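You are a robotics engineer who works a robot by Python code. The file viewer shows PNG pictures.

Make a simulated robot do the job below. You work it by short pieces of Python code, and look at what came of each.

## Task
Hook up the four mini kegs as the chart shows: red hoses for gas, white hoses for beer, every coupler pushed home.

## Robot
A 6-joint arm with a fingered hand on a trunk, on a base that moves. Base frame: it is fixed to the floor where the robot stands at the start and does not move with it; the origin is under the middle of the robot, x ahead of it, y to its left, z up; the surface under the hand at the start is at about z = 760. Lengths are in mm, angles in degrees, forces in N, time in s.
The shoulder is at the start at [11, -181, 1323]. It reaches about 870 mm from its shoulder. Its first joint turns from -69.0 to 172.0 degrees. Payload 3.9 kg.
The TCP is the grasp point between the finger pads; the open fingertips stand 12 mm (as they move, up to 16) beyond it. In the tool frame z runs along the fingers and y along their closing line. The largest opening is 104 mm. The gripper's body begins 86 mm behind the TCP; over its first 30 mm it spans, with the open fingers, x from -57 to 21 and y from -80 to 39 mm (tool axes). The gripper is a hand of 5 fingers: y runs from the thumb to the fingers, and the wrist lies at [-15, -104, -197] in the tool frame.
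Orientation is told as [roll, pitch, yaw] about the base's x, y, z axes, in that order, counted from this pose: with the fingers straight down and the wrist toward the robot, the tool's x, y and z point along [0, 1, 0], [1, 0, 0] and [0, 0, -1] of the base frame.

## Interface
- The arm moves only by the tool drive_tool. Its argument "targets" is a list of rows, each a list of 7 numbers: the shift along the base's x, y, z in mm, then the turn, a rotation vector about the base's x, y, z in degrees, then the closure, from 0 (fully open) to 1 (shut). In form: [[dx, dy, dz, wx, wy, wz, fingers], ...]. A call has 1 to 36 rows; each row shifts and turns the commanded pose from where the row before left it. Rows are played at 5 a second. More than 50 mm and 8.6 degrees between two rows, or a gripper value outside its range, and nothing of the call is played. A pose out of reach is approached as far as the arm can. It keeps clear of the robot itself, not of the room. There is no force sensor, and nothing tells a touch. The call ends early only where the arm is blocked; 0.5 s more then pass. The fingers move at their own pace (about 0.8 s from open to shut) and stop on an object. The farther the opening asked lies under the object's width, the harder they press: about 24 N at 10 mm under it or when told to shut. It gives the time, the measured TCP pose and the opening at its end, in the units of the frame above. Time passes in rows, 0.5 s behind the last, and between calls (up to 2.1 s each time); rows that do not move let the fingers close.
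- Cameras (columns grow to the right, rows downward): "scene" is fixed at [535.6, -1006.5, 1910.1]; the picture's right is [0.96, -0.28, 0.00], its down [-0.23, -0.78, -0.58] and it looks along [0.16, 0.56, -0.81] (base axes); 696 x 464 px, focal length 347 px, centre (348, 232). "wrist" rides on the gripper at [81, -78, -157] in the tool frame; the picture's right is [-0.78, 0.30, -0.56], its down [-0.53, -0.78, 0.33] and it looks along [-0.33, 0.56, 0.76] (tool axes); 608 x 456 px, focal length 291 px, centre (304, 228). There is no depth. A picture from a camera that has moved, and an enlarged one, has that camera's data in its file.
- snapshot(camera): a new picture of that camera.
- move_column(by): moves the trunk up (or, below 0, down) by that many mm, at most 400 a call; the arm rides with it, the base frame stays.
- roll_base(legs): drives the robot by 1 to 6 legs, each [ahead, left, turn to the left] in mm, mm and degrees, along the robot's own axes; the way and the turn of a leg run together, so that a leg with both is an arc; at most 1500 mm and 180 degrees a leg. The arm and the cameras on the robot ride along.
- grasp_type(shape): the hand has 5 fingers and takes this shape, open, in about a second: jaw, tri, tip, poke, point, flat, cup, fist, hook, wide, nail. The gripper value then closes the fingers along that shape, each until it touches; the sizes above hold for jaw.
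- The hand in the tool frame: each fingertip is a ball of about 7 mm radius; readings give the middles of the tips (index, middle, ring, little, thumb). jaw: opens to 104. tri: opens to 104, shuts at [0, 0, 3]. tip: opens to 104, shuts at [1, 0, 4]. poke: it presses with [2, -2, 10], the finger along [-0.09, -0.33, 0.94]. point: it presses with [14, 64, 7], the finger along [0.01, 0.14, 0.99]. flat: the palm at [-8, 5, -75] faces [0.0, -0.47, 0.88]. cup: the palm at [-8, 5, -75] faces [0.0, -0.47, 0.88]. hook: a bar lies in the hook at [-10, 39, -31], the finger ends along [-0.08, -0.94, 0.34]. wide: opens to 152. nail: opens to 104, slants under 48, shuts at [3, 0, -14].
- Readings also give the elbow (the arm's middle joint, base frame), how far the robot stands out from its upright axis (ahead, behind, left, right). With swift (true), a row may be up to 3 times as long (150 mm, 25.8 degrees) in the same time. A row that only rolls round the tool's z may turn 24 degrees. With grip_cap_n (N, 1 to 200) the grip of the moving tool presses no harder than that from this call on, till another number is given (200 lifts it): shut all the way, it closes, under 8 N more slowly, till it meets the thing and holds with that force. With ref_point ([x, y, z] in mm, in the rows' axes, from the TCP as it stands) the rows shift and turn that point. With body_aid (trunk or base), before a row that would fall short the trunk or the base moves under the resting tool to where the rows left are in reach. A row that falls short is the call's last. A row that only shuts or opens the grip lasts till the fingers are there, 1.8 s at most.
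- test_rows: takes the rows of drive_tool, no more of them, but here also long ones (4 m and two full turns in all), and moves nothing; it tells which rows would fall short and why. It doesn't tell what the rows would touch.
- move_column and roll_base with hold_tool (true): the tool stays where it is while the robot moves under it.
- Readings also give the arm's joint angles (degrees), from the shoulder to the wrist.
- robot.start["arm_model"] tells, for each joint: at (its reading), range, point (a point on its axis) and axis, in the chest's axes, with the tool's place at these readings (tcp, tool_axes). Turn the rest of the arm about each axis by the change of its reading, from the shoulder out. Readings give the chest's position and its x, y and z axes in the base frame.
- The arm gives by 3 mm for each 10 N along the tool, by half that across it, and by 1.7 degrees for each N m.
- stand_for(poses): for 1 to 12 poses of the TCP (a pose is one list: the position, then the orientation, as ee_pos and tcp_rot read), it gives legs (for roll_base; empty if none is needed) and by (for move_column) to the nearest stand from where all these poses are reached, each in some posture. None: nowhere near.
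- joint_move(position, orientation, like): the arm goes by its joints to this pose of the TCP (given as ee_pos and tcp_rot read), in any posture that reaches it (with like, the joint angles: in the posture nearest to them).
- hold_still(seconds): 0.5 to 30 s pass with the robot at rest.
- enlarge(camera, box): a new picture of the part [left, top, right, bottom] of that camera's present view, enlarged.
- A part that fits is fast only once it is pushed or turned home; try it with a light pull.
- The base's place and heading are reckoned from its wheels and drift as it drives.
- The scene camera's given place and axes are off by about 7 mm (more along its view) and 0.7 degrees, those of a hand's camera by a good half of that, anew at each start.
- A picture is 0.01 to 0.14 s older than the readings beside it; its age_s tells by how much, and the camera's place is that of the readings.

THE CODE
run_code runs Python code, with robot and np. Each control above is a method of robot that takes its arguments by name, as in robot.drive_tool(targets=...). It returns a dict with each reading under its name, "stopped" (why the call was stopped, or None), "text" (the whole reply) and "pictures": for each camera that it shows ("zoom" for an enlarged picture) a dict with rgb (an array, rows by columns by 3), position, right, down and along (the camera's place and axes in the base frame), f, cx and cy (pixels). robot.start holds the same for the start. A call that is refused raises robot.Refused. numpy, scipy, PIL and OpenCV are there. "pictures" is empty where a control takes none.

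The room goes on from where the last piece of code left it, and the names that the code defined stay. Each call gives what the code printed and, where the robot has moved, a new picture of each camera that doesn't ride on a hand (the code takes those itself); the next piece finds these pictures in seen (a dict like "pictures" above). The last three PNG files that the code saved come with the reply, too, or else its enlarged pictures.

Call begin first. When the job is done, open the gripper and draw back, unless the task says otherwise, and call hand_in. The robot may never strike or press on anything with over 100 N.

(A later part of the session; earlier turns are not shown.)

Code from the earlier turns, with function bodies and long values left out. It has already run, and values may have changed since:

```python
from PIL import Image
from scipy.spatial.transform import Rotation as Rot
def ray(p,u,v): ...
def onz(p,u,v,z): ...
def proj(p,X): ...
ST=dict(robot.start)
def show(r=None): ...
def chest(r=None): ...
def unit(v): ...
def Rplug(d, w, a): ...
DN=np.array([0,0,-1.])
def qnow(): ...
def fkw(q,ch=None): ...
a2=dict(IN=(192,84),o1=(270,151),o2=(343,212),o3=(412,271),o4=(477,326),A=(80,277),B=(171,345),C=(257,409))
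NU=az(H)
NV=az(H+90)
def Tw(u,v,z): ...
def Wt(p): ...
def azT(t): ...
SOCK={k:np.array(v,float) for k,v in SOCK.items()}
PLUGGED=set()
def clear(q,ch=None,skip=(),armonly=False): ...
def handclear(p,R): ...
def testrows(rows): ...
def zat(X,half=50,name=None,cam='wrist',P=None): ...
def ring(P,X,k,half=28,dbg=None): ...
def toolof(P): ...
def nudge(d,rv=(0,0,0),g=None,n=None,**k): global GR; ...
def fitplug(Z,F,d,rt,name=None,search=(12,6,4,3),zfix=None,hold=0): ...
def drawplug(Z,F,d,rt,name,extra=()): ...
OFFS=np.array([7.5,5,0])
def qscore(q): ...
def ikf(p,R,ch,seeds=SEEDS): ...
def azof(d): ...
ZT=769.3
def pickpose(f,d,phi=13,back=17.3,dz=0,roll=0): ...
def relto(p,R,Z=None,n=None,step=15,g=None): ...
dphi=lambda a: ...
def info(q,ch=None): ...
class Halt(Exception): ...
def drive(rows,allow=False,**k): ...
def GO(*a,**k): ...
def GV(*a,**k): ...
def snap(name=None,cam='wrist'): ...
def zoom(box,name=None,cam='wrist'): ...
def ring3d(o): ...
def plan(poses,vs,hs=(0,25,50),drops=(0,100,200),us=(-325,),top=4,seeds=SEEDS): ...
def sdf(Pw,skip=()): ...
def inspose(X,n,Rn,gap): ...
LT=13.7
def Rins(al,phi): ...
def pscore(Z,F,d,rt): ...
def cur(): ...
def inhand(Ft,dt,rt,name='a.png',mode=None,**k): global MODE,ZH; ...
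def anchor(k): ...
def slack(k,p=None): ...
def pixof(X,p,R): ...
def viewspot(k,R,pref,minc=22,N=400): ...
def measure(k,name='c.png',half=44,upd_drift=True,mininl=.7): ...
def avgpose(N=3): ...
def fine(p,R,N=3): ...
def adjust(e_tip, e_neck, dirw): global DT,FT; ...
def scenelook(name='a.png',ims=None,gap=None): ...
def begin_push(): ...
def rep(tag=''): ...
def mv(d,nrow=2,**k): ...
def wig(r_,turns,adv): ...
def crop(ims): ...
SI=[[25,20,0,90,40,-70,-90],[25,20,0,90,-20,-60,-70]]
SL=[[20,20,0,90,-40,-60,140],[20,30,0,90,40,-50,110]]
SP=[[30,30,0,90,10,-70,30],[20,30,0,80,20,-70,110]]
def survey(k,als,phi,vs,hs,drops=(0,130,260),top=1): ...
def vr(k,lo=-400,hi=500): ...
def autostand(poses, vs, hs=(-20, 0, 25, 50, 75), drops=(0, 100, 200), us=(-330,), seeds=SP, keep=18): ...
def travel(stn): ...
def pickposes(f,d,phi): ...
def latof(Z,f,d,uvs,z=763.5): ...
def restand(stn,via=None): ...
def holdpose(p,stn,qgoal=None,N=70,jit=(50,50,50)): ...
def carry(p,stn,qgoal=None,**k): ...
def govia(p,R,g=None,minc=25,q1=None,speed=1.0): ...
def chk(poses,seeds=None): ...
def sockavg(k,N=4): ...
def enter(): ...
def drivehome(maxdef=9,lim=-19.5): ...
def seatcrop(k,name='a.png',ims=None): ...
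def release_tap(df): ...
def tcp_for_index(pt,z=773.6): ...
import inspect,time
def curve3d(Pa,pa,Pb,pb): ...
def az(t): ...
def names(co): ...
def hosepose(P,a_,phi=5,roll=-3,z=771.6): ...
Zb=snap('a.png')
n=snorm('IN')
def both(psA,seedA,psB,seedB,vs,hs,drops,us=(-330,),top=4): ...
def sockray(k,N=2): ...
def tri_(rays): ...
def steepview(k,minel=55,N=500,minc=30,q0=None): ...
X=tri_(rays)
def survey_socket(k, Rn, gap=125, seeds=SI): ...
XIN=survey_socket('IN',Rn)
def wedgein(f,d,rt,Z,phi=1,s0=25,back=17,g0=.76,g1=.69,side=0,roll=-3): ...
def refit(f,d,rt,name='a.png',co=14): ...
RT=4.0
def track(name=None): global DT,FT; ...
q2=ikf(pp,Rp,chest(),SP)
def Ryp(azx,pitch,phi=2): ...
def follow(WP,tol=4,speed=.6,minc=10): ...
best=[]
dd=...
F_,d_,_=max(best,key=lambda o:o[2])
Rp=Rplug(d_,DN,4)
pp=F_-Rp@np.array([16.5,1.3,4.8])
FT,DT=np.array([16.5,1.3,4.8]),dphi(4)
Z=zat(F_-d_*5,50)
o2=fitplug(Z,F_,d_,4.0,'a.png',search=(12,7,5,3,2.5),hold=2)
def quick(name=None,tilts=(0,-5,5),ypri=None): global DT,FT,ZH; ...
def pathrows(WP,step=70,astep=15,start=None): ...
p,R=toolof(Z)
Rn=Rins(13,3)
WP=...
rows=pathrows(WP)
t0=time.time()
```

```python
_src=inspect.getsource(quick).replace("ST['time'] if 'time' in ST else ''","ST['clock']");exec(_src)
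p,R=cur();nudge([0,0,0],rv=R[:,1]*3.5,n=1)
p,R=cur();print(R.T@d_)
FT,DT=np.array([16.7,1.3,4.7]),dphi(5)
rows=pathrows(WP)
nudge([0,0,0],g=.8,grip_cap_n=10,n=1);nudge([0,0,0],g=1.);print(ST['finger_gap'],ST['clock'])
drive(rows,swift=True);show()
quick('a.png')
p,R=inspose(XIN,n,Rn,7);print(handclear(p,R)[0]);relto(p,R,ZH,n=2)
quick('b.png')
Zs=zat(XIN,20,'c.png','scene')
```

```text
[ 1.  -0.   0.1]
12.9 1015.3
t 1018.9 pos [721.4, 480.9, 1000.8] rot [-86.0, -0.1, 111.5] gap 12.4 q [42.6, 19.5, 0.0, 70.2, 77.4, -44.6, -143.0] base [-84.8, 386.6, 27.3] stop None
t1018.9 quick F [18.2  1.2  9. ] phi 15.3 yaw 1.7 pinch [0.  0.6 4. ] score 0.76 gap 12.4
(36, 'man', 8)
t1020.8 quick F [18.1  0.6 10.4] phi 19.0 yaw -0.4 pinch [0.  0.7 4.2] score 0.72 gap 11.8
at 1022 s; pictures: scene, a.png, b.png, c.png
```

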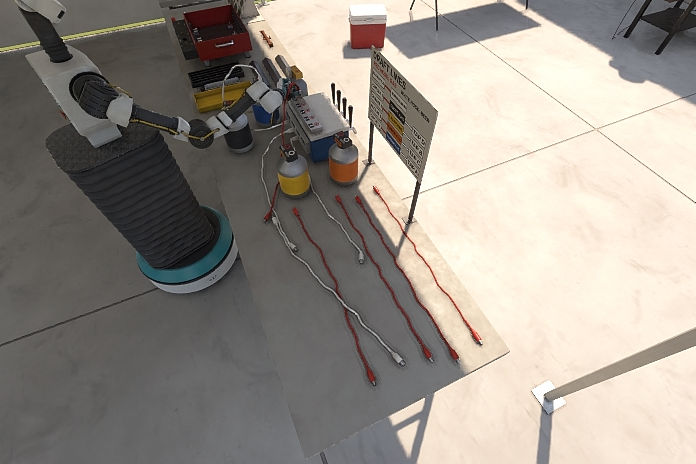

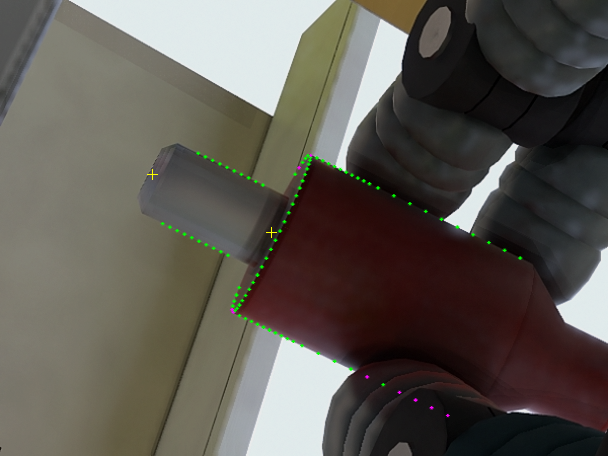

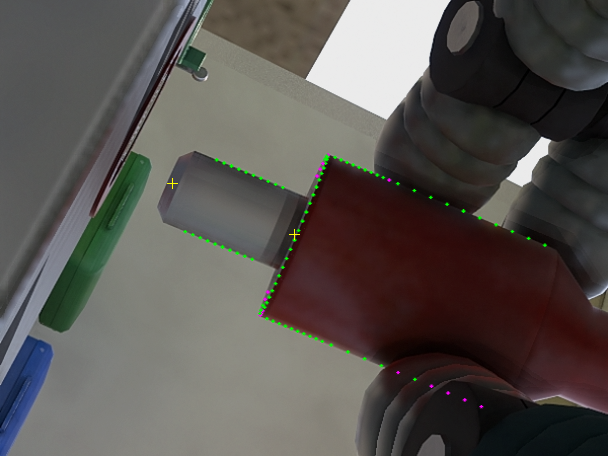

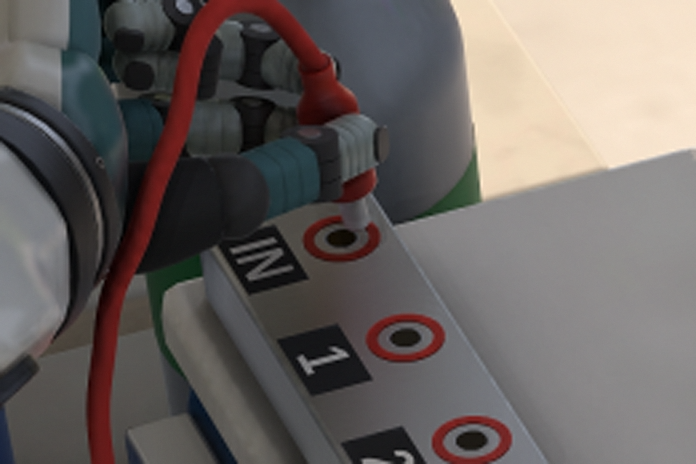

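```python
def extrap(a):
    pc=FT-DT*FT[0]/DT[0];Ry=Rot.from_euler('y',-a,degrees=True).as_matrix();return pc+Ry@(FT-pc),Ry@DT
def ipose(X,gap,a):
    ft,dt=extrap(a);R=cur()[1];Rr=Rot.align_vectors([-n],[R@dt])[0].as_matrix()@R
    return X+n*(gap+LT)-Rr@ft,Rr
phiof=lambda:np.degrees(np.arctan2(DT[2],DT[0]))
p,R=cur();ft,dt=extrap(2);tip=p+R@(ft+dt*LT)
pred=np.array(proj(Zs,tip))-np.array(proj(Zs,XIN));obs=np.array([357-341.5,223-238.5]);Ju=np.array(proj(Zs,XIN+azT(36)))-np.array(proj(Zs,XIN))
bias=float((obs-pred)[0]/Ju[0]);print('pred',pred,'obs',obs,Ju,'bias along view',bias)
XS=XIN-azT(36)*np.clip(bias,-2,2)*.7
a0,t0=phiof(),ST['clock']
quick('a.png');a1,t1=phiof(),ST['clock']
rate=2.0
p,R=ipose(XS,3,rate*3.2);relto(p,R,ZH,n=2)
quick('a.png');a2,t2=phiof(),ST['clock'];rate=float(np.clip((a2-a1)/2.0,-1,5));print('rate',rate)
p,R=ipose(XS,3,rate*1.5);pz,Rz=toolof(ZH);p0_=.5*(pz+cur()[0]);dd=p-p0_;rv=Rot.from_matrix(R@Rz.T).as_rotvec(degrees=True);print(dd,rv)
drive([[*map(float,dd),*map(float,rv),1.],[0,0,-3.2,0,0,0,1.],[0,0,-3.2,0,0,0,1.]]);show()
Zs=zat(XIN,20,'c.png','scene');quick('b.png');p,R=toolof(ZH);print('tip',p+R@(FT+DT*LT)-XIN)
```

```text
pred [ 15.8 -17.8] obs [ 15.5 -15.5] [ 1.9 -1.7] bias along view -0.1491321986148616
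t1020.8 quick F [16.6  1.  15.1] phi 34.3 yaw -1.5 pinch [0.  1.5 3.7] score 0.73 gap 11.8
Traceback (most recent call last):
  File "code234", line 14, in <module>
    p,R=ipose(XS,3,rate*3.2);relto(p,R,ZH,n=2)
                             ~~~~~^^^^^^^^^^^^
  File "code56", line 4, in relto
    return nudge(d,rv,g=g,n=n or max(1,int(np.ceil(max(np.linalg.norm(d)/step,np.linalg.norm(rv)/5)))))
  File "code29", line 5, in nudge
    return drive([[*map(float,d/n),*map(float,rv/n),float(GR)]]*n,**k)
  File "code66", line 4, in drive
    r=upd(robot.drive_tool(targets=rows[i:i+36],**k))
          ~~~~~~~~~~~~~~~~^^^^^^^^^^^^^^^^^^^^^^^^^^
Refused: row 1 steps farther than a row can; nothing moved
at 1023 s; pictures: scene, a.png
```

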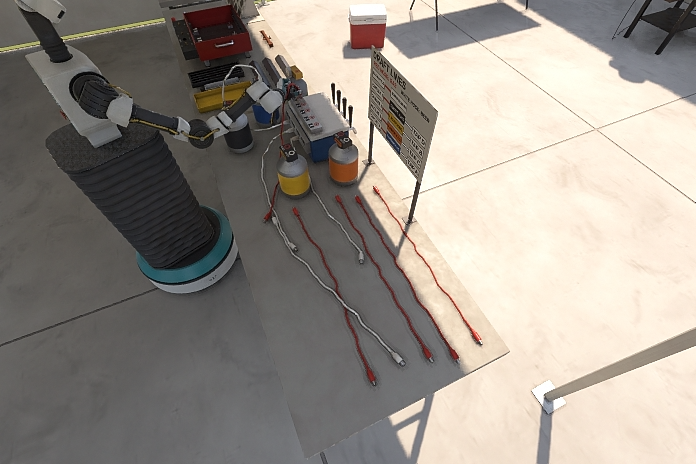

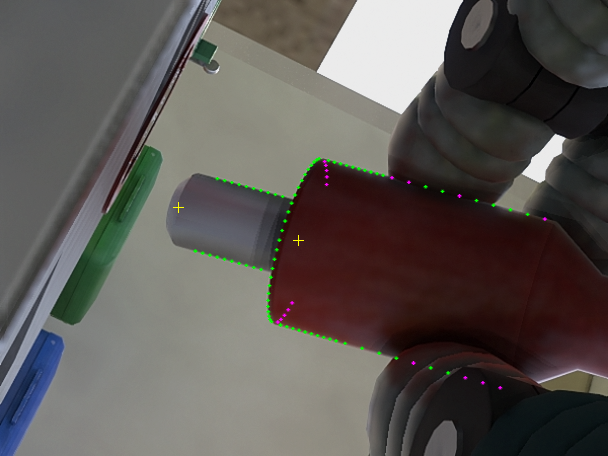

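```python
Zs=zat(XIN+[0,0,25],22,'c.png','scene')
FT,DT=extrap(20)
quick('a.png')
print(ST['clock'])
```

```text
t1020.8 quick F [16.6  0.9 14.8] phi 35.2 yaw -1.0 pinch [0.  1.3 3.1] score 0.75 gap 11.8
1020.8
at 1023 s; pictures: c.png, a.png
```

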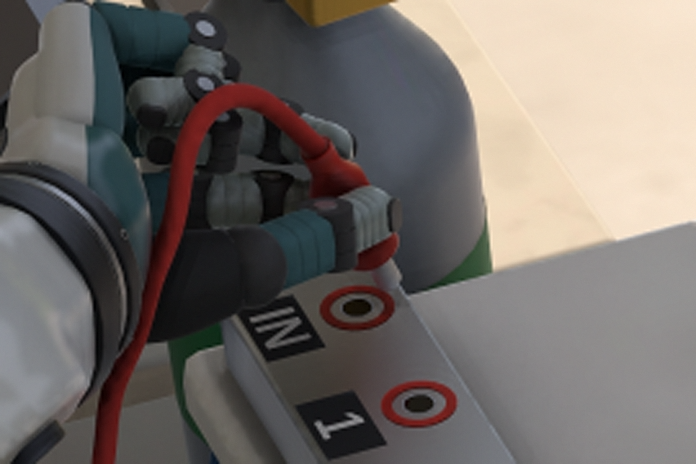

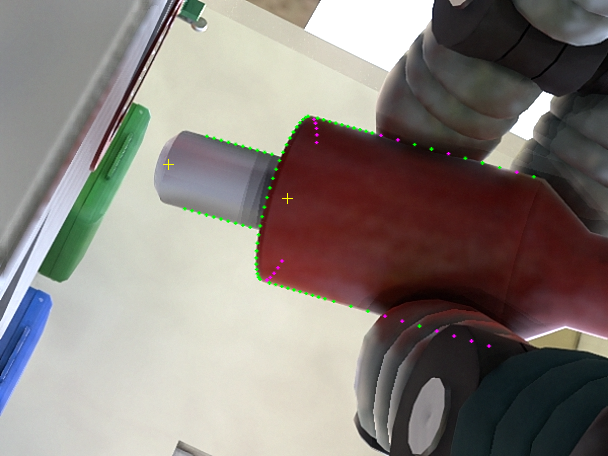

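```python
for ph_ in (35,45,55):
  for al in (13,0,-12,-25,-40):
    R=Rins(al,ph_);p=XIN+n*(10+LT)-R@(np.array([0,1,3.3])+20*dphi(ph_));q=ikf(p,R,chest(),[qnow()]+SI+SP)
    print(ph_,al,None if q is None else (np.round(q),round(qscore(q)),clear(q)))
p,R=cur();print(Wt(R@DT+NU*300.7),Wt(R[:,2]+NU*300.7))
Zs=zoom([235,70,335,230],'a.png','scene')
```

```text
35 13 (array([  58.,   16.,    0.,   57.,   54.,  -67., -113.]), 20, (52, 'man', 8))
35 0 (array([ 52.,  12.,   0.,  67.,  38., -61., -96.]), 13, (52, 'man', 8))
35 -12 (array([ 50.,   7.,   0.,  69.,  20., -56., -82.]), 6, (26, 'kegs', 26))
35 -25 (array([ 50.,   1.,   0.,  66.,  -0., -51., -66.]), -3, (5, 'kegs', 26))
35 -40 (array([ 53.,  -3.,   0.,  56., -25., -48., -43.]), -10, (7, 'kegs', 26))
45 13 (array([  68.,   15.,    0.,   43.,   50.,  -73., -111.]), 18, (57, 'man', 8))
45 0 (array([ 60.,  12.,   0.,  57.,  38., -68., -93.]), 13, (48, 'bottle', 14))
45 -12 (array([ 57.,   8.,   0.,  62.,  23., -63., -79.]), 7, (40, 'bottle', 14))
45 -25 (array([ 56.,   3.,   0.,  61.,   6., -59., -63.]), 0, (27, 'kegs', 26))
45 -40 (array([ 58.,  -1.,   0.,  54., -14., -55., -44.]), -7, (20, 'bottle', 15))
55 13 None
55 0 (array([ 71.,  12.,   0.,  40.,  38., -71., -92.]), 13, (45, 'bottle', 14))
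55 -12 (array([ 65.,   9.,   0.,  50.,  27., -68., -77.]), 9, (38, 'bottle', 14))
55 -25 (array([ 63.,   5.,   0.,  53.,  13., -65., -61.]), 3, (31, 'bottle', 15))
55 -40 (array([ 63.,   1.,   0.,  50.,  -4., -61., -43.]), -3, (22, 'bottle', 15))
[ 0.3  0.  -0.9] [ 0.9  0.2 -0.3]
at 1023 s; pictures: a.png
```

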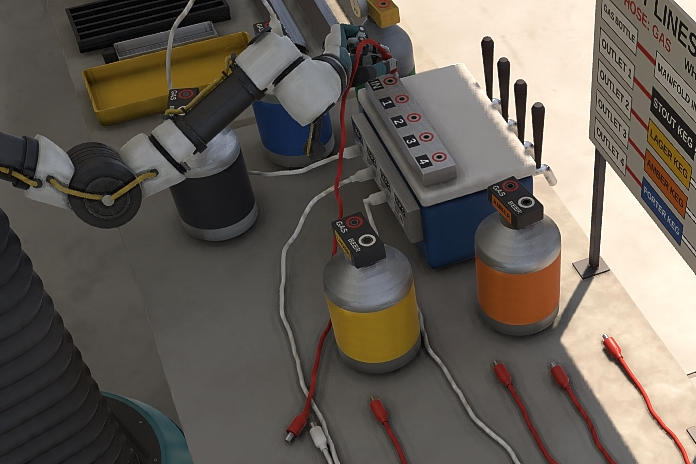

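```python
def tippose(X,gap,R): return X+n*gap-R@(FT+DT*LT),R
p,R=cur();R1=Rot.from_euler('z',-28,degrees=True).as_matrix()@R
pt=tippose(XIN,16,R1);q=ikf(*pt,chest(),[qnow()]);print(info(q))
if clear(q)[0]>12:
    drive(pathrows([pt],step=20,astep=7),grip_cap_n=14);quick('a.png')
    for i in range(3):
        p,R=cur();rv=Rot.align_vectors([-n],[R@DT])[0].as_rotvec(degrees=True);a=np.linalg.norm(rv);print('tilt',round(a,1))
        if a<2: break
        R1=Rot.from_rotvec(rv*min(1,8/a),degrees=True).as_matrix()@R;a0=phiof()
        drive(pathrows([tippose(XIN,12,R1)],step=20,astep=5));quick('b.png')
        if phiof()-a0>5: break
Zs=zat(XIN+[0,0,25],22,'c.png','scene');show()
```

```text
q[40, 2, 0, 77, 8, -38, -88] T[472, 380, 995] det -0.91 d[32, -13, -94] z[93, -26, -27] cl(-5, 'kegs', 28)
t 1020.8 pos [723.7, 479.2, 986.8] rot [-74.6, 1.8, 111.1] gap 11.8 q [45.8, 18.0, 0.0, 68.9, 64.0, -52.2, -128.6] base [-84.8, 386.5, 27.3] stop None
at 1023 s; pictures: c.png
```

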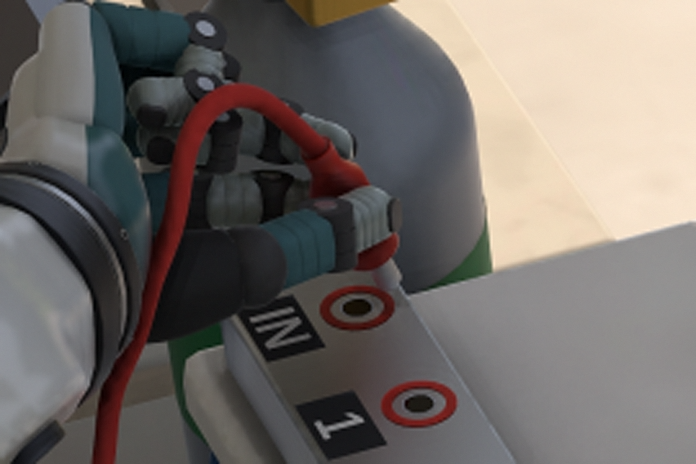

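```python
def upright(al,ft=None,dt=None):
    dt=DT if dt is None else dt
    R=Rins(al,np.degrees(np.arctan2(dt[2],dt[0])));return Rot.align_vectors([-n],[R@dt])[0].as_matrix()@R
def partway(R0,R1,t): return Rot.from_rotvec(Rot.from_matrix(R1@R0.T).as_rotvec()*t).as_matrix()@R0
for t_ in (.5,1.):
    p,R=cur();R1=partway(R,upright(-10),t_);pt=tippose(XIN,14,R1);q=ikf(*pt,chest(),[qnow()]);print(info(q))
    if clear(q)[0]<15: break
    a0=phiof();drive(pathrows([pt],step=20,astep=6),grip_cap_n=14);quick('a.png' if t_<1 else 'b.png')
    if phiof()-a0>6: break
Zs=zat(XIN+[0,0,25],22,'c.png','scene');show()
```

```text
q[46, 13, 0, 75, 42, -54, -103] T[477, 375, 995] det -1.14 d[17, 0, -98] z[90, 3, -43] cl(49, 'man', 8)
t1024.6 quick F [16.5  0.5 15.5] phi 38.6 yaw -0.5 pinch [0.  0.7 2.3] score 0.73 gap 8.8
q[53, 8, 0, 67, 25, -60, -83] T[484, 376, 997] det -1.23 d[0, 0, -100] z[77, -13, -62] cl(39, 'kegs', 26)
t1025.9 quick F [16.8  0.7 15.4] phi 37.7 yaw -0.0 pinch [0.  0.7 2.5] score 0.74 gap 8.7
t 1025.9 pos [724.4, 483.8, 994.7] rot [-51.3, -0.7, 88.3] gap 8.7 q [53.0, 7.8, 0.0, 67.3, 24.2, -59.9, -82.7] base [-84.8, 386.5, 27.3] stop None
at 1026 s; pictures: scene, a.png, b.png, c.png
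```

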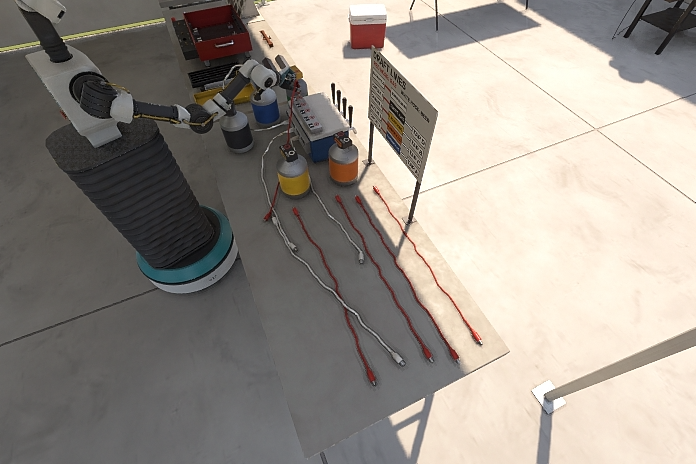

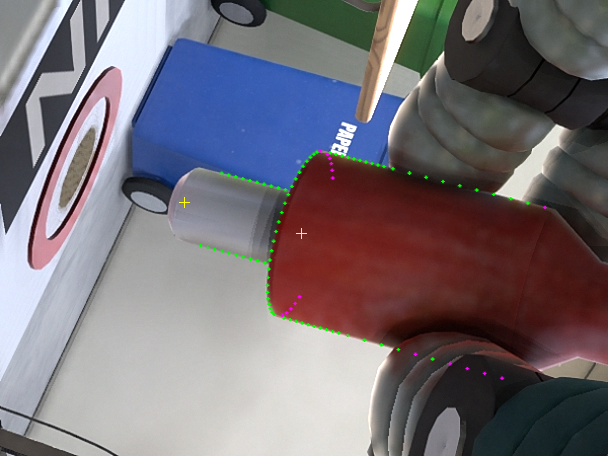

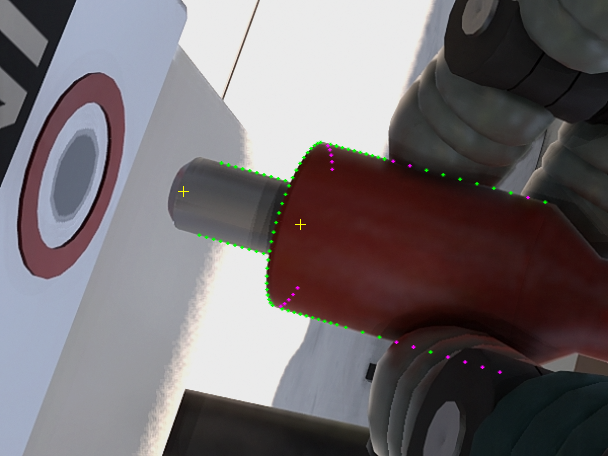

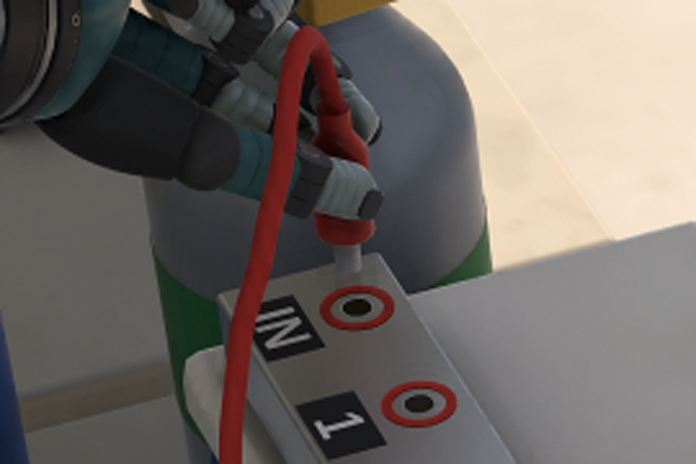

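```python
def sockhere(k,Z,zs):
    o=ring(Z,XS,k,half=16)
    if o is None or o['inl']<.5: print('no ring');return None
    oo,dd=ray(Z,*o['uv']);X=oo+dd*(zs-oo[2])/dd[2];print('ring inl',round(o['inl'],2),'z-based',X-XS,'size-based',ring3d(o)-XS);return X,ring3d(o)
XS=XIN.copy()
Z=zat(XS+[0,0,8],50);r_=sockhere('IN',Z,XS[2])
p,R=cur();tip=p+R@(FT+DT*LT);print('pred',np.array(proj(Zs,tip))-np.array(proj(Zs,XIN)),'obs',np.array([348-357,271-307.5]),'tip',tip-XS)
p,R=ipose(XS,3,0);fine(p,R)
quick('b.png');sockhere('IN',ZH,XS[2])
Zs=zat(XIN+[0,0,12],12,'c.png','scene');p,R=toolof(ZH);tip=p+R@(FT+DT*LT);print('tip',tip-XS,'pred',np.array(proj(Zs,tip))-np.array(proj(Zs,XIN)))
```

```text
ring inl 0.89 z-based [-0.8 -0.1  0. ] size-based [-1.7 -0.4  0.4]
pred [ -4.9 -36.6] obs [ -9.  -36.5] tip [ 0.1  1.1 11.8]
  fine [-1.3 -0.6 -9.8] [-0.8 -0.9 -0. ]
t1028.8 quick F [16.5  0.9 16.1] phi 38.3 yaw -0.2 pinch [0.  1.  3.1] score 0.74 gap 8.7
ring inl 0.78 z-based [-1.5  0.5  0. ] size-based [-1.5  0.5 -0. ]
tip [1.  0.8 2.8] pred [  1.7 -10.5]
at 1029 s; pictures: scene, b.png, c.png
```

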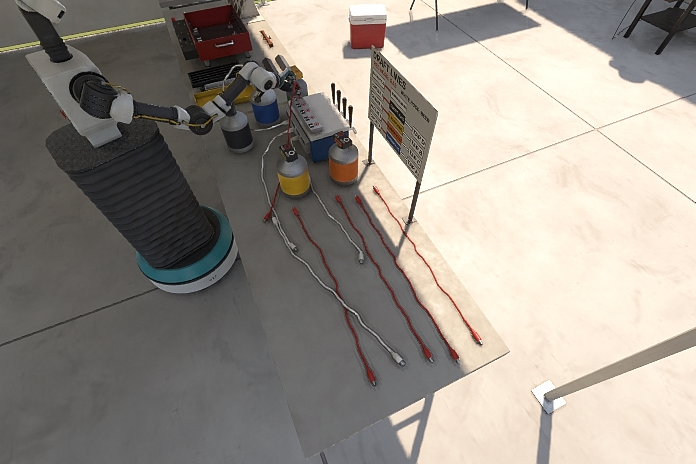

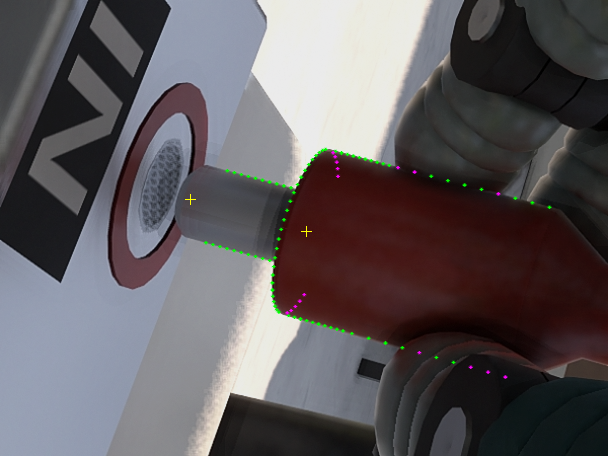

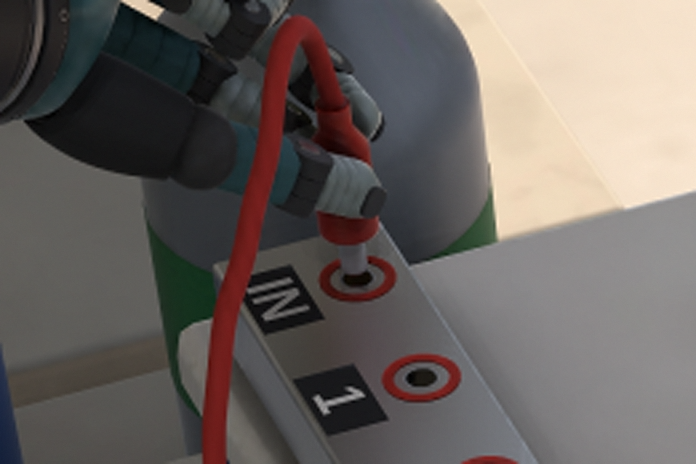

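```python
begin_push();mv([.4,.3,-3],1);rep();mv([0,0,-4]);g_,df,sd=rep()
if df<3:
    mv([0,0,-4],grip_cap_n=22);g_,df,sd=rep()
Z=zat(XS+[0,0,12],50,'a.png');Zs=zat(XIN+[0,0,12],12,'c.png','scene')
```

```text
tip 1.0 deficit 0.0 side [0.9 1.  0. ] lat [2.  0.7 0. ] gap 8.7 idx [ 9.1 13.1  5. ] th [ -0.2 -12.1   2.5]
   tip -2.8 deficit 0.2 side [-0.8  1.1  0. ] lat [0.4 0.9 0. ] gap 8.7 idx [ 9.1 13.1  5. ] th [ -0.2 -12.1   2.5]
   tip -5.9 deficit 1.1 side [-0.6  1.1  0. ] lat [0.7 0.9 0. ] gap 8.0 idx [ 9.1 13.1  5. ] th [ -0.8 -12.    3.4]
at 1033 s; pictures: scene, a.png, c.png
```

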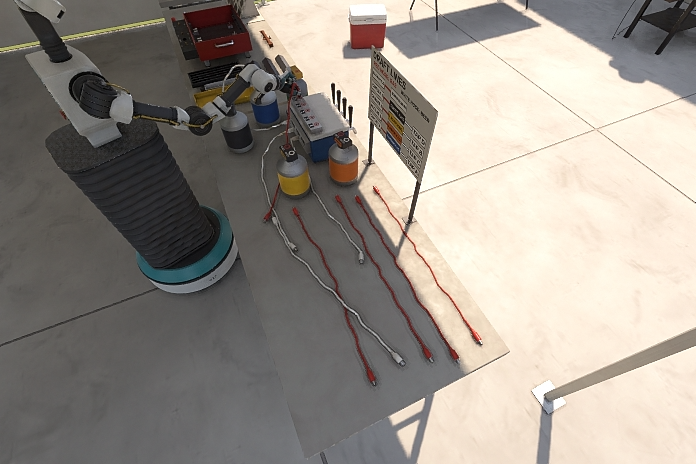

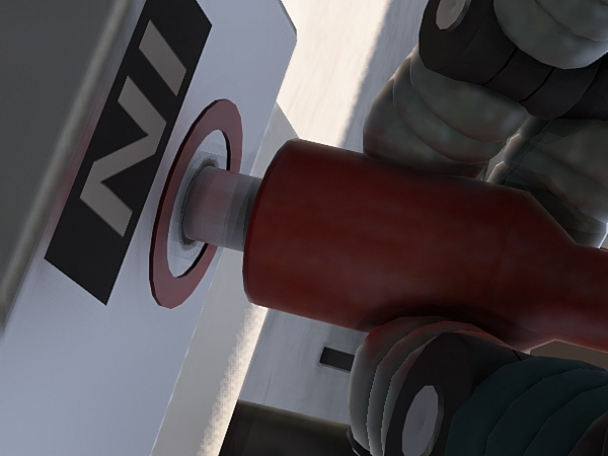

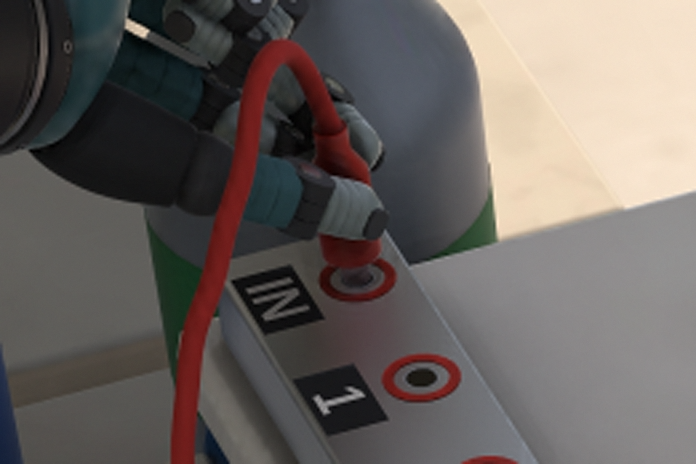

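```python
mv([0,0,-4],grip_cap_n=30);rep()
ims=[]
for i in range(5):
    wig(1.2,1,2.5);g_,df,sd=rep();seatcrop('IN',ims=ims)
    if df>6.5 or g_<-17: break
Image.fromarray(np.hstack(ims[-3:])).save('a.png');Zs=zat(XIN+[0,0,12],12,'c.png','scene')
```

```text
tip -7.8 deficit 3.2 side [-1.3  1.1  0. ] lat [-0.   0.9  0. ] gap 7.6 idx [ 8.8 12.5  4.5] th [ -0.8 -12.    3.4]
   tip -8.5 deficit 5.0 side [-0.2  1.1  0. ] lat [1.2 0.9 0. ] gap 7.2 idx [ 8.8 12.5  4.5] th [ -0.2 -11.7   2.6]
   tip -10.3 deficit 5.7 side [-0.5  1.3  0. ] lat [0.9 1.1 0. ] gap 7.5 idx [ 8.8 12.5  4.5] th [ -1.6 -11.7   2.9]
   tip -9.7 deficit 8.8 side [-0.3 -0.   0. ] lat [ 1.4 -0.1  0. ] gap 7.1 idx [ 9.6 12.7  4.7] th [  0.6 -11.3   3.6]
at 1039 s; pictures: scene, a.png, c.png
```

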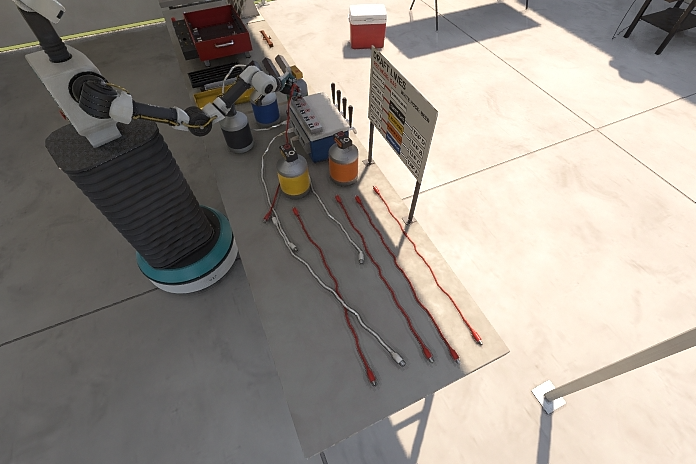

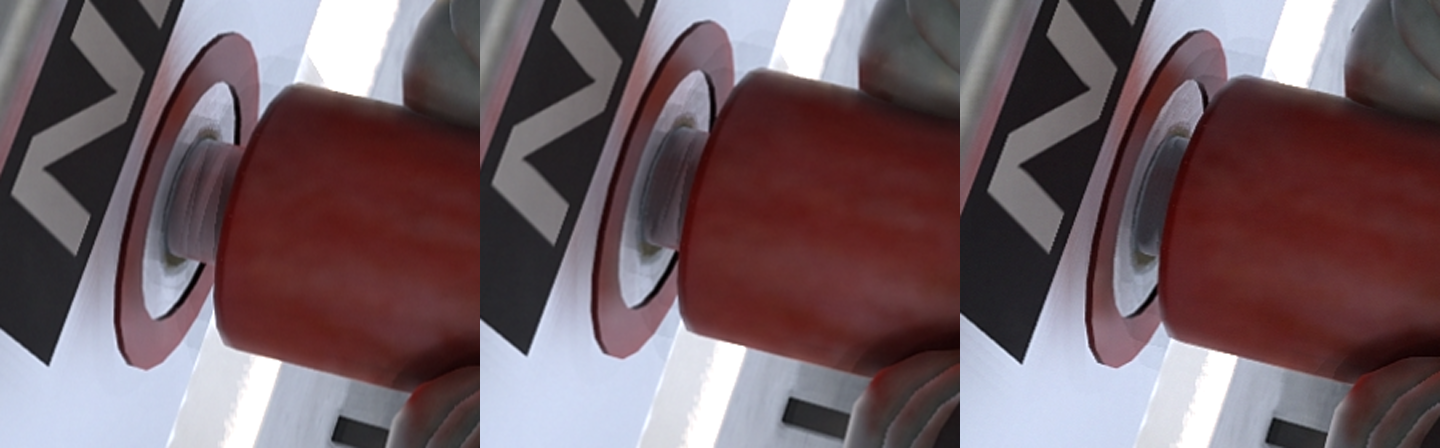

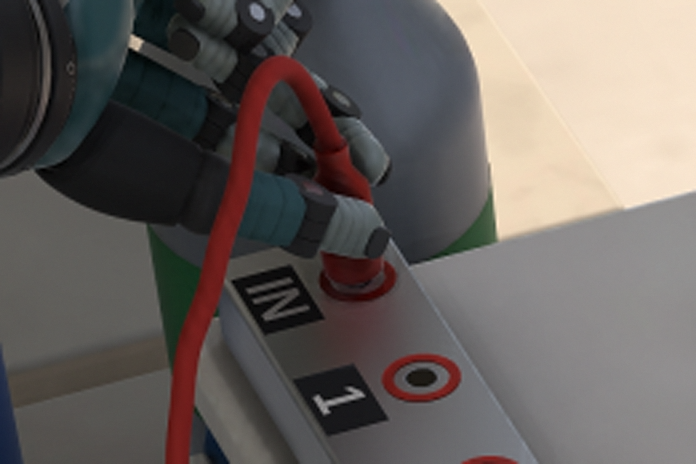

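```python
ims=[]
for i in range(4):
    wig(2.0,1,1.0 if df<9 else 0);g_,df,sd=rep();seatcrop('IN',ims=ims)
    if g_<-15: break
Image.fromarray(np.hstack(ims[-3:])).save('a.png');Zs=zat(XIN+[0,0,12],12,'c.png','scene')
```

```text
tip -11.2 deficit 8.3 side [-0.7  0.4  0. ] lat [0.9 0.3 0. ] gap 7.5 idx [ 7.9 12.5  4.4] th [ -0.8 -12.3   3.8]
   tip -13.9 deficit 6.6 side [1.1 0.4 0. ] lat [2.6 0.3 0. ] gap 6.9 idx [ 9.3 12.4  4.8] th [  0.  -12.4   2.5]
   tip -13.9 deficit 7.6 side [0.8 0.2 0. ] lat [2.4 0.1 0. ] gap 6.9 idx [ 9.3 12.4  4.8] th [  0.  -12.4   2.5]
   tip -14.2 deficit 8.3 side [1.  0.5 0. ] lat [2.5 0.3 0. ] gap 7.0 idx [ 8.6 13.1  4.3] th [ -0.4 -12.5   3.8]
at 1046 s; pictures: scene, a.png, c.png
```

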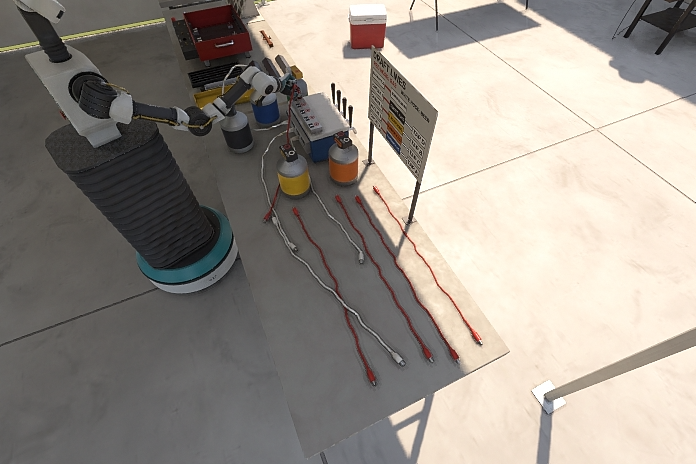

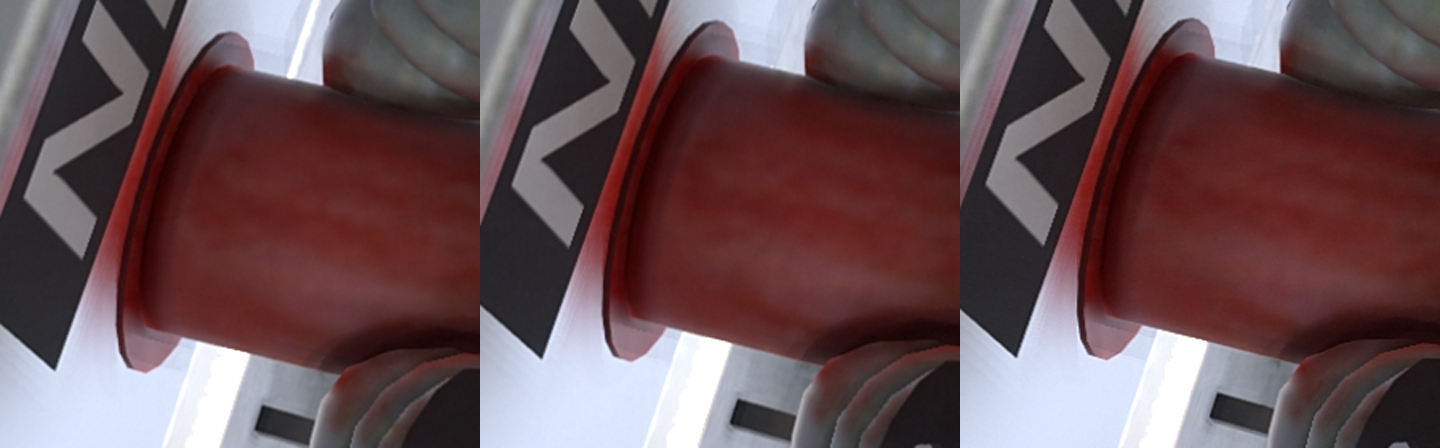

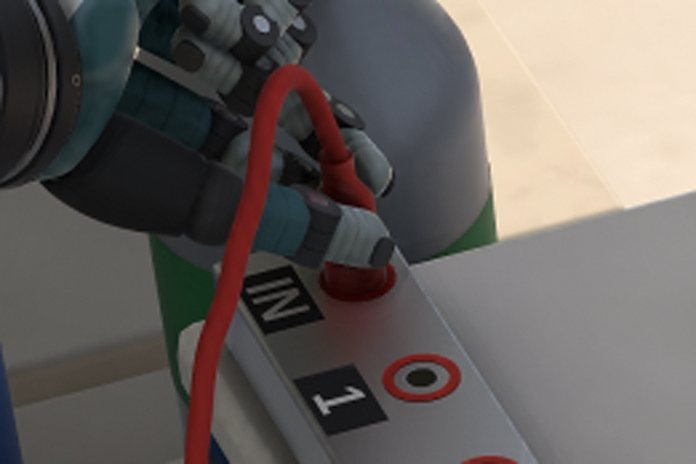

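```python
mv([0,0,df-1],2);nudge([0,0,0],g=.72)
PLUGGED.add('IN')
p,R=cur();w=azT(172)
for dd in (w*35+[0,0,8],w*70+[0,0,25],w*85+[0,0,70]):
    print(info(ikf(p+dd,R,chest(),[qnow()])))
nudge(w*35+[0,0,8],n=3);nudge(w*35+[0,0,17],n=2)
seatcrop('IN','a.png');Zs=zoom([235,70,335,230],'b.png','scene')
```

```text
q[45, 7, 0, 78, 22, -61, -81] T[450, 380, 976] det -1.26 d[1, -1, -100] z[78, -14, -61] cl(27, 'kegs', 26)
q[41, 6, 0, 89, 19, -68, -78] T[415, 385, 993] det -1.24 d[1, -1, -100] z[78, -14, -61] cl(34, 'kegs', 28)
q[43, 5, 0, 95, 18, -75, -75] T[400, 387, 1038] det -1.21 d[1, -1, -100] z[78, -14, -61] cl(40, 'kegs', 26)
at 1050 s; pictures: scene, a.png, b.png
```

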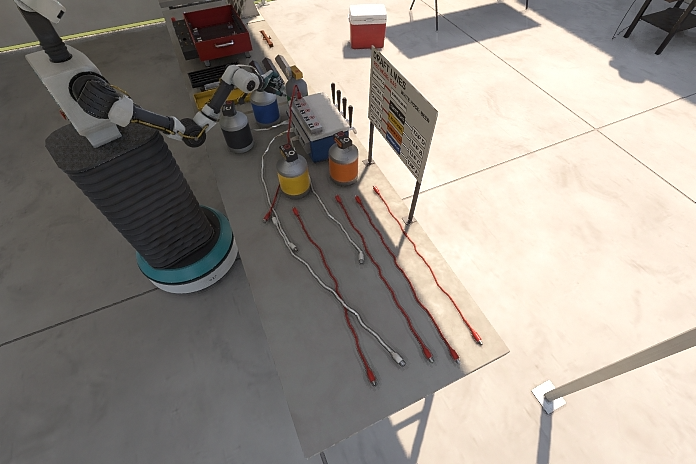

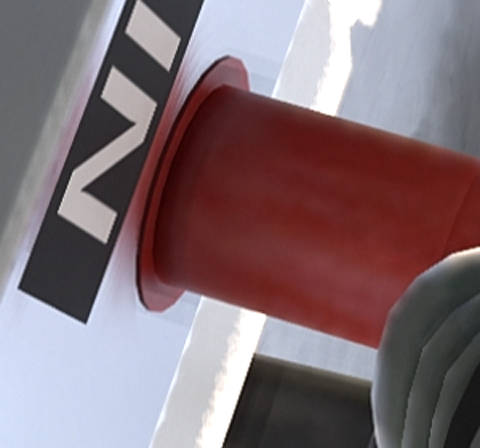

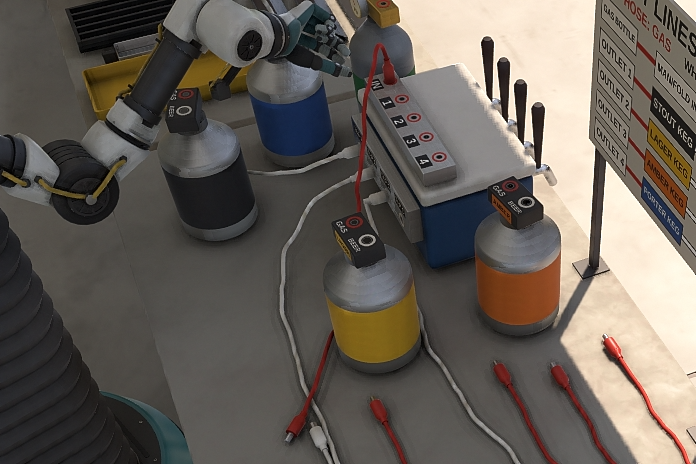

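```python
nudge(azT(172)*15+[0,0,60],n=3)
Za=zat(SOCK['bot']+NV*25,110,'a.png')
q2=steepview('bot',minel=50);print(info(q2));GV(*fkw(q2),q1=q2,g=.76)
X,o=measure('bot',None,upd_drift=False,mininl=.5)
Zb=zat(SOCK['bot']+NV*25,110,'b.png')
print(Wt(X),Wt(SOCK['bot']),OFFS,Wt(Za['position']),Wt(Zb['position']))
```

```text
Traceback (most recent call last):
  File "code244", line 3, in <module>
    q2=steepview('bot',minel=50);print(info(q2));GV(*fkw(q2),q1=q2,g=.76)
                                       ~~~~^^^^
  File "code59", line 2, in info
    p,R=fkw(q,ch);return f"q{np.round(q).astype(int).tolist()} T{np.round(Wt(p)).astype(int).tolist()} det {detJ(q):.2f} d{np.round(Wt(R@DT+NU*300.7)*100).astype(int).tolist()} z{np.round(Wt(R[:,2]+NU*300.7)*100).astype(int).tolist()} cl{clear(q,ch)}"
        ~~~^^^^^^
  File "code10", line 5, in fkw
    cp,cR=ch or chest(); p,R=fk(q); return cR@p+cp,cR@R
                             ~~^^^
  File "code5", line 13, in fk
    Ri=rod(AX[i],np.radians(q[i]-Q0[i]));t=R@(PT[i]-Ri@PT[i])+t;R=R@Ri
                            ~^^^
TypeError: 'NoneType' object is not subscriptable
at 1051 s; pictures: scene, a.png
```

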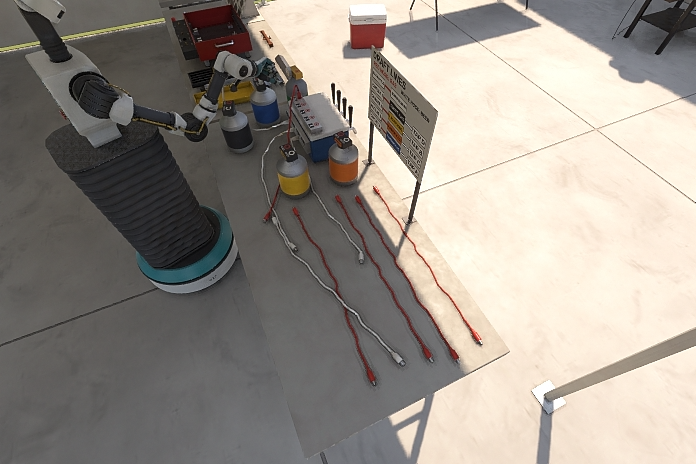

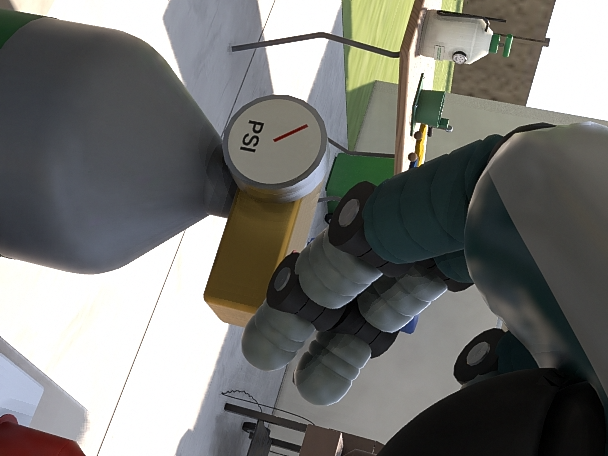

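```python
Zs=zat(SOCK['bot']+NV*20,20,'a.png','scene')
print(Wt(Za['position']),Wt(SOCK['bot']),OFFS,proj(Zs,SOCK['bot']),proj(Za,SOCK['bot']))
```

```text
[ 219.7  345.2 1084.7] [ 519.2  476.9 1017.5] [2.3 9.4 0. ] [366.  260.9] [287.1 279.3]
at 1051 s; pictures: a.png
```

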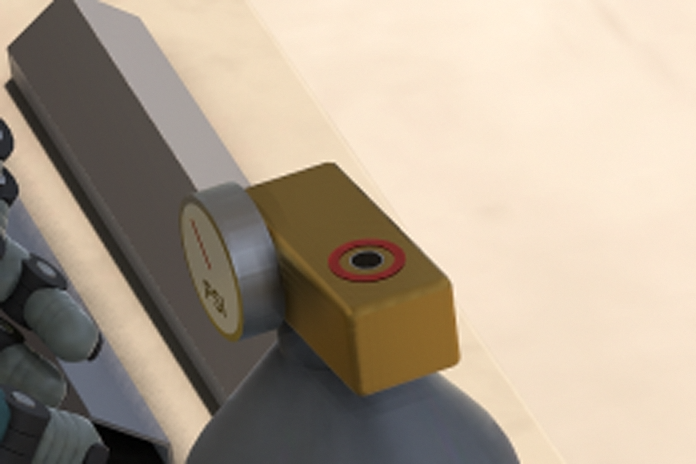

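```python
def tri2(Pa,a,Pb,b_):
    o1,d1=ray(Pa,*a);o2,d2=ray(Pb,*b_);s=np.linalg.lstsq(np.c_[d1,-d2],o2-o1,rcond=None)[0];A=o1+d1*s[0];B=o2+d2*s[1];return (A+B)/2,np.linalg.norm(A-B)
G,e=tri2(Za,(275,140),Zs,(211,268));print('gauge face',Wt(G),e,'dia',104*((G-Za['position'])@Za['along'])/Za['f'])
for uv in [(330,162),(452,282),(352,312),(247,188)]: print(Wt(onz(Zs,*uv,1017.5)))
print(Wt(onz(Zs,366,260,1017.5)))
```

```text
gauge face [ 482.5  518.5 1003. ] 0.751178359737574 dia 41.5323929585409
[ 527.8  533.4 1017.5]
[ 538.5  455.4 1017.5]
[ 506.2  452.7 1017.5]
[ 500.2  530.1 1017.5]
[ 519.4  477.4 1017.5]
at 1051 s; pictures: none, as the robot has not moved
```

```python
_s=inspect.getsource(sdf)
_old=[l for l in _s.split('\n') if "D['bottle']" in l][0]
_new="    D['bottle']=np.minimum.reduce([sdcyl(Q,np.array([512,506]),62,925),np.linalg.norm(Q-[512,506,920],axis=1)-62,sdbox(Q,[498,443,982],[537,525,1018]),sdbox(Q,[479,488,982],[499,531,1024])])"
SDF_SRC=_s.replace(_old,_new);exec(SDF_SRC)
def FTd(phi,back=20): return np.array([0,1,3.])+back*dphi(phi)
for ph_ in (178,160,142):
    for al in (-30,-15,0,20,45,70):
        R=Rins(al,ph_);p=SOCK['bot']-R@FTd(ph_);hc=handclear(p,R)[:2];print(ph_,al,hc)
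        if hc[0][0]>-2: o=plan([(p,R),(p+[0,0,50],R)],(300,400,500,600,700),(0,25,50),(0,130,260),(-330,),1,SL[:1])
```

```text
178 -30 [(-11, 'bottle', 10), (42, 'kegp', 1)]
178 -15 [(-1, 'bottle', 10), (8, 'kegp', 1)]
   (-0.7, 17, (9, 'kegp', 12), (-330, 700, 25, 260), [[64, 19, 64, -65, -71, 151], [69, 19, 63, -64, -71, 146]])
178 0 [(-4, 'plpB', 1), (-3, 'kegp', 0)]
178 20 [(-36, 'plpB', 1), (0, 'kegp', 1)]
178 45 [(0, 'bottle', 10), (10, 'plIN', 6)]
   (3.3, 4, (15, 'kegs', 11), (-330, 700, 0, 130), [[61, 6, 45, 47, -19, 47], [63, 6, 50, 35, -23, 59]])
178 70 [(-9, 'plIN', 4), (5, 'bottle', 10)]
160 -30 [(-3, 'bottle', 10), (61, 'kegp', 4)]
160 -15 [(4, 'bottle', 10), (44, 'plpB', 4)]
   (14.0, 14, (40, 'kegp', 13), (-330, 700, 25, 130), [[58, 16, 42, -61, -70, 154], [62, 16, 45, -59, -73, 148]])
160 0 [(14, 'bottle', 10), (19, 'plpB', 1)]
   (7.3, 26, (21, 'kegp', 13), (-330, 700, 25, 130), [[48, 20, 60, -46, -61, 140], [52, 21, 63, -44, -65, 133]])
160 20 [(4, 'plpB', 1), (16, 'bottle', 10)]
   (-1.3, 38, (8, 'plpB', 16), (-330, 700, 25, 130), [[39, 29, 73, -21, -50, 123], [44, 30, 76, -17, -56, 117]])
160 45 [(9, 'bottle', 10), (24, 'plIN', 6)]
   (9.6, 10, (29, 'kegs', 12), (-330, 500, 50, 0), [[4, 48, 70, -26, -29, 158], [2, 54, 78, -15, -35, 154]])
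160 70 [(13, 'bottle', 10), (18, 'plIN', 6)]
   (21.3, 27, (42, 'kegs', 11), (-330, 300, 50, 130), [[35, 39, 78, 19, -39, 94], [40, 41, 81, 21, -46, 93]])
142 -30 [(10, 'bottle', 11), (69, 'plpB', 6)]
   (14.0, 14, (68, 'kegp', 11), (-330, 700, 50, 130), [[53, 46, 45, -32, -97, 146], [59, 47, 45, -35, -99, 140]])
142 -15 [(15, 'bottle', 10), (58, 'plpB', 4)]
   (19.6, 20, (47, 'kegp', 11), (-330, 700, 25, 260), [[84, 17, 50, -48, -91, 118], [92, 17, 45, -50, -91, 116]])
142 0 [(22, 'bottle', 10), (54, 'plpB', 4)]
   (24.8, 25, (66, 'kegp', 12), (-330, 700, 25, 130), [[58, 20, 54, -37, -73, 120], [63, 20, 55, -37, -77, 116]])
142 20 [(25, 'bottle', 10), (51, 'plpB', 1)]
   (24.0, 25, (46, 'plpB', 15), (-330, 700, 25, 0), [[42, 23, 50, -25, -46, 115], [44, 24, 56, -21, -54, 109]])
142 45 [(21, 'bottle', 10), (47, 'plIN', 6)]
   (27.1, 27, (56, 'plpB', 15), (-330, 600, 25, 0), [[42, 21, 55, 0, -40, 83], [44, 22, 61, 2, -48, 81]])
142 70 [(23, 'bottle', 10), (41, 'plIN', 11)]
   (32.0, 33, (58, 'kegs', 9), (-330, 400, 50, 130), [[29, 56, 85, 34, -54, 87], [35, 57, 86, 35, -61, 85]])
at 1051 s; pictures: none, as the robot has not moved
```

```python
Zs=zoom([245,180,335,270],'a.png','scene')
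ff=Tw(165,-120,ZT);dd_=azT(-135)
ps=[pickpose(ff,dd_,178,18,-2,3)]
for al in (20,35,50):
    PB=[]
    for ph_ in (165,145):
        R=Rins(al,ph_);PB.append((SOCK['bot']-R@FTd(ph_)+[0,0,6],R))
    print(al,[handclear(*p_)[0] for p_ in PB])
    o=both(ps,SP,PB,SL[:1],(400,500,550,600,650),(10,25,40,50),(0,70,130,200),top=2)
```

```text
20 [(-3, 'plpB', 1), (28, 'bottle', 10)]
   (-3.3, (-330, 650, 10, 200), (11.4, 11, (79, 'kegl', 15)), (-3.3, -3, (5, 'plpB', 16)), [28, 64, 41, 44, -47, 18], [60, 2, 66, -35, -47, 114])
   (-6.7, (-330, 600, 25, 130), (-6.7, -7, (116, 'kegl', 17)), (-6.0, 18, (1, 'plpB', 16)), [-47, 79, 55, 58, -14, 72], [43, 16, 70, -39, -48, 131])
35 [(12, 'bottle', 10), (25, 'bottle', 10)]
   (-1.3, (-330, 500, 25, 0), (15.6, 16, (117, 'kegl', 17)), (-1.3, 5, (8, 'kegp', 15)), [-13, 50, 48, 19, -28, 68], [41, 11, 40, -70, -19, 163])
   (-4.0, (-330, 400, 40, 0), (13.1, 13, (104, 'kegl', 17)), (-4.0, 6, (4, 'kegs', 12)), [-53, 58, 72, 3, -33, 125], [35, 18, 48, -62, -31, 162])
50 [(10, 'bottle', 10), (24, 'bottle', 10)]
   (1.3, (-330, 500, 40, 0), (2.6, 3, (109, 'kegl', 17)), (1.3, 2, (12, 'kegs', 12)), [-43, 54, 47, 14, -15, 105], [22, 33, 60, -25, -14, 138])
   (0.7, (-330, 400, 40, 0), (13.1, 13, (104, 'kegl', 17)), (0.7, 4, (11, 'kegs', 11)), [-53, 58, 72, 3, -33, 125], [32, 22, 52, -42, -16, 143])
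at 1051 s; pictures: a.png
```

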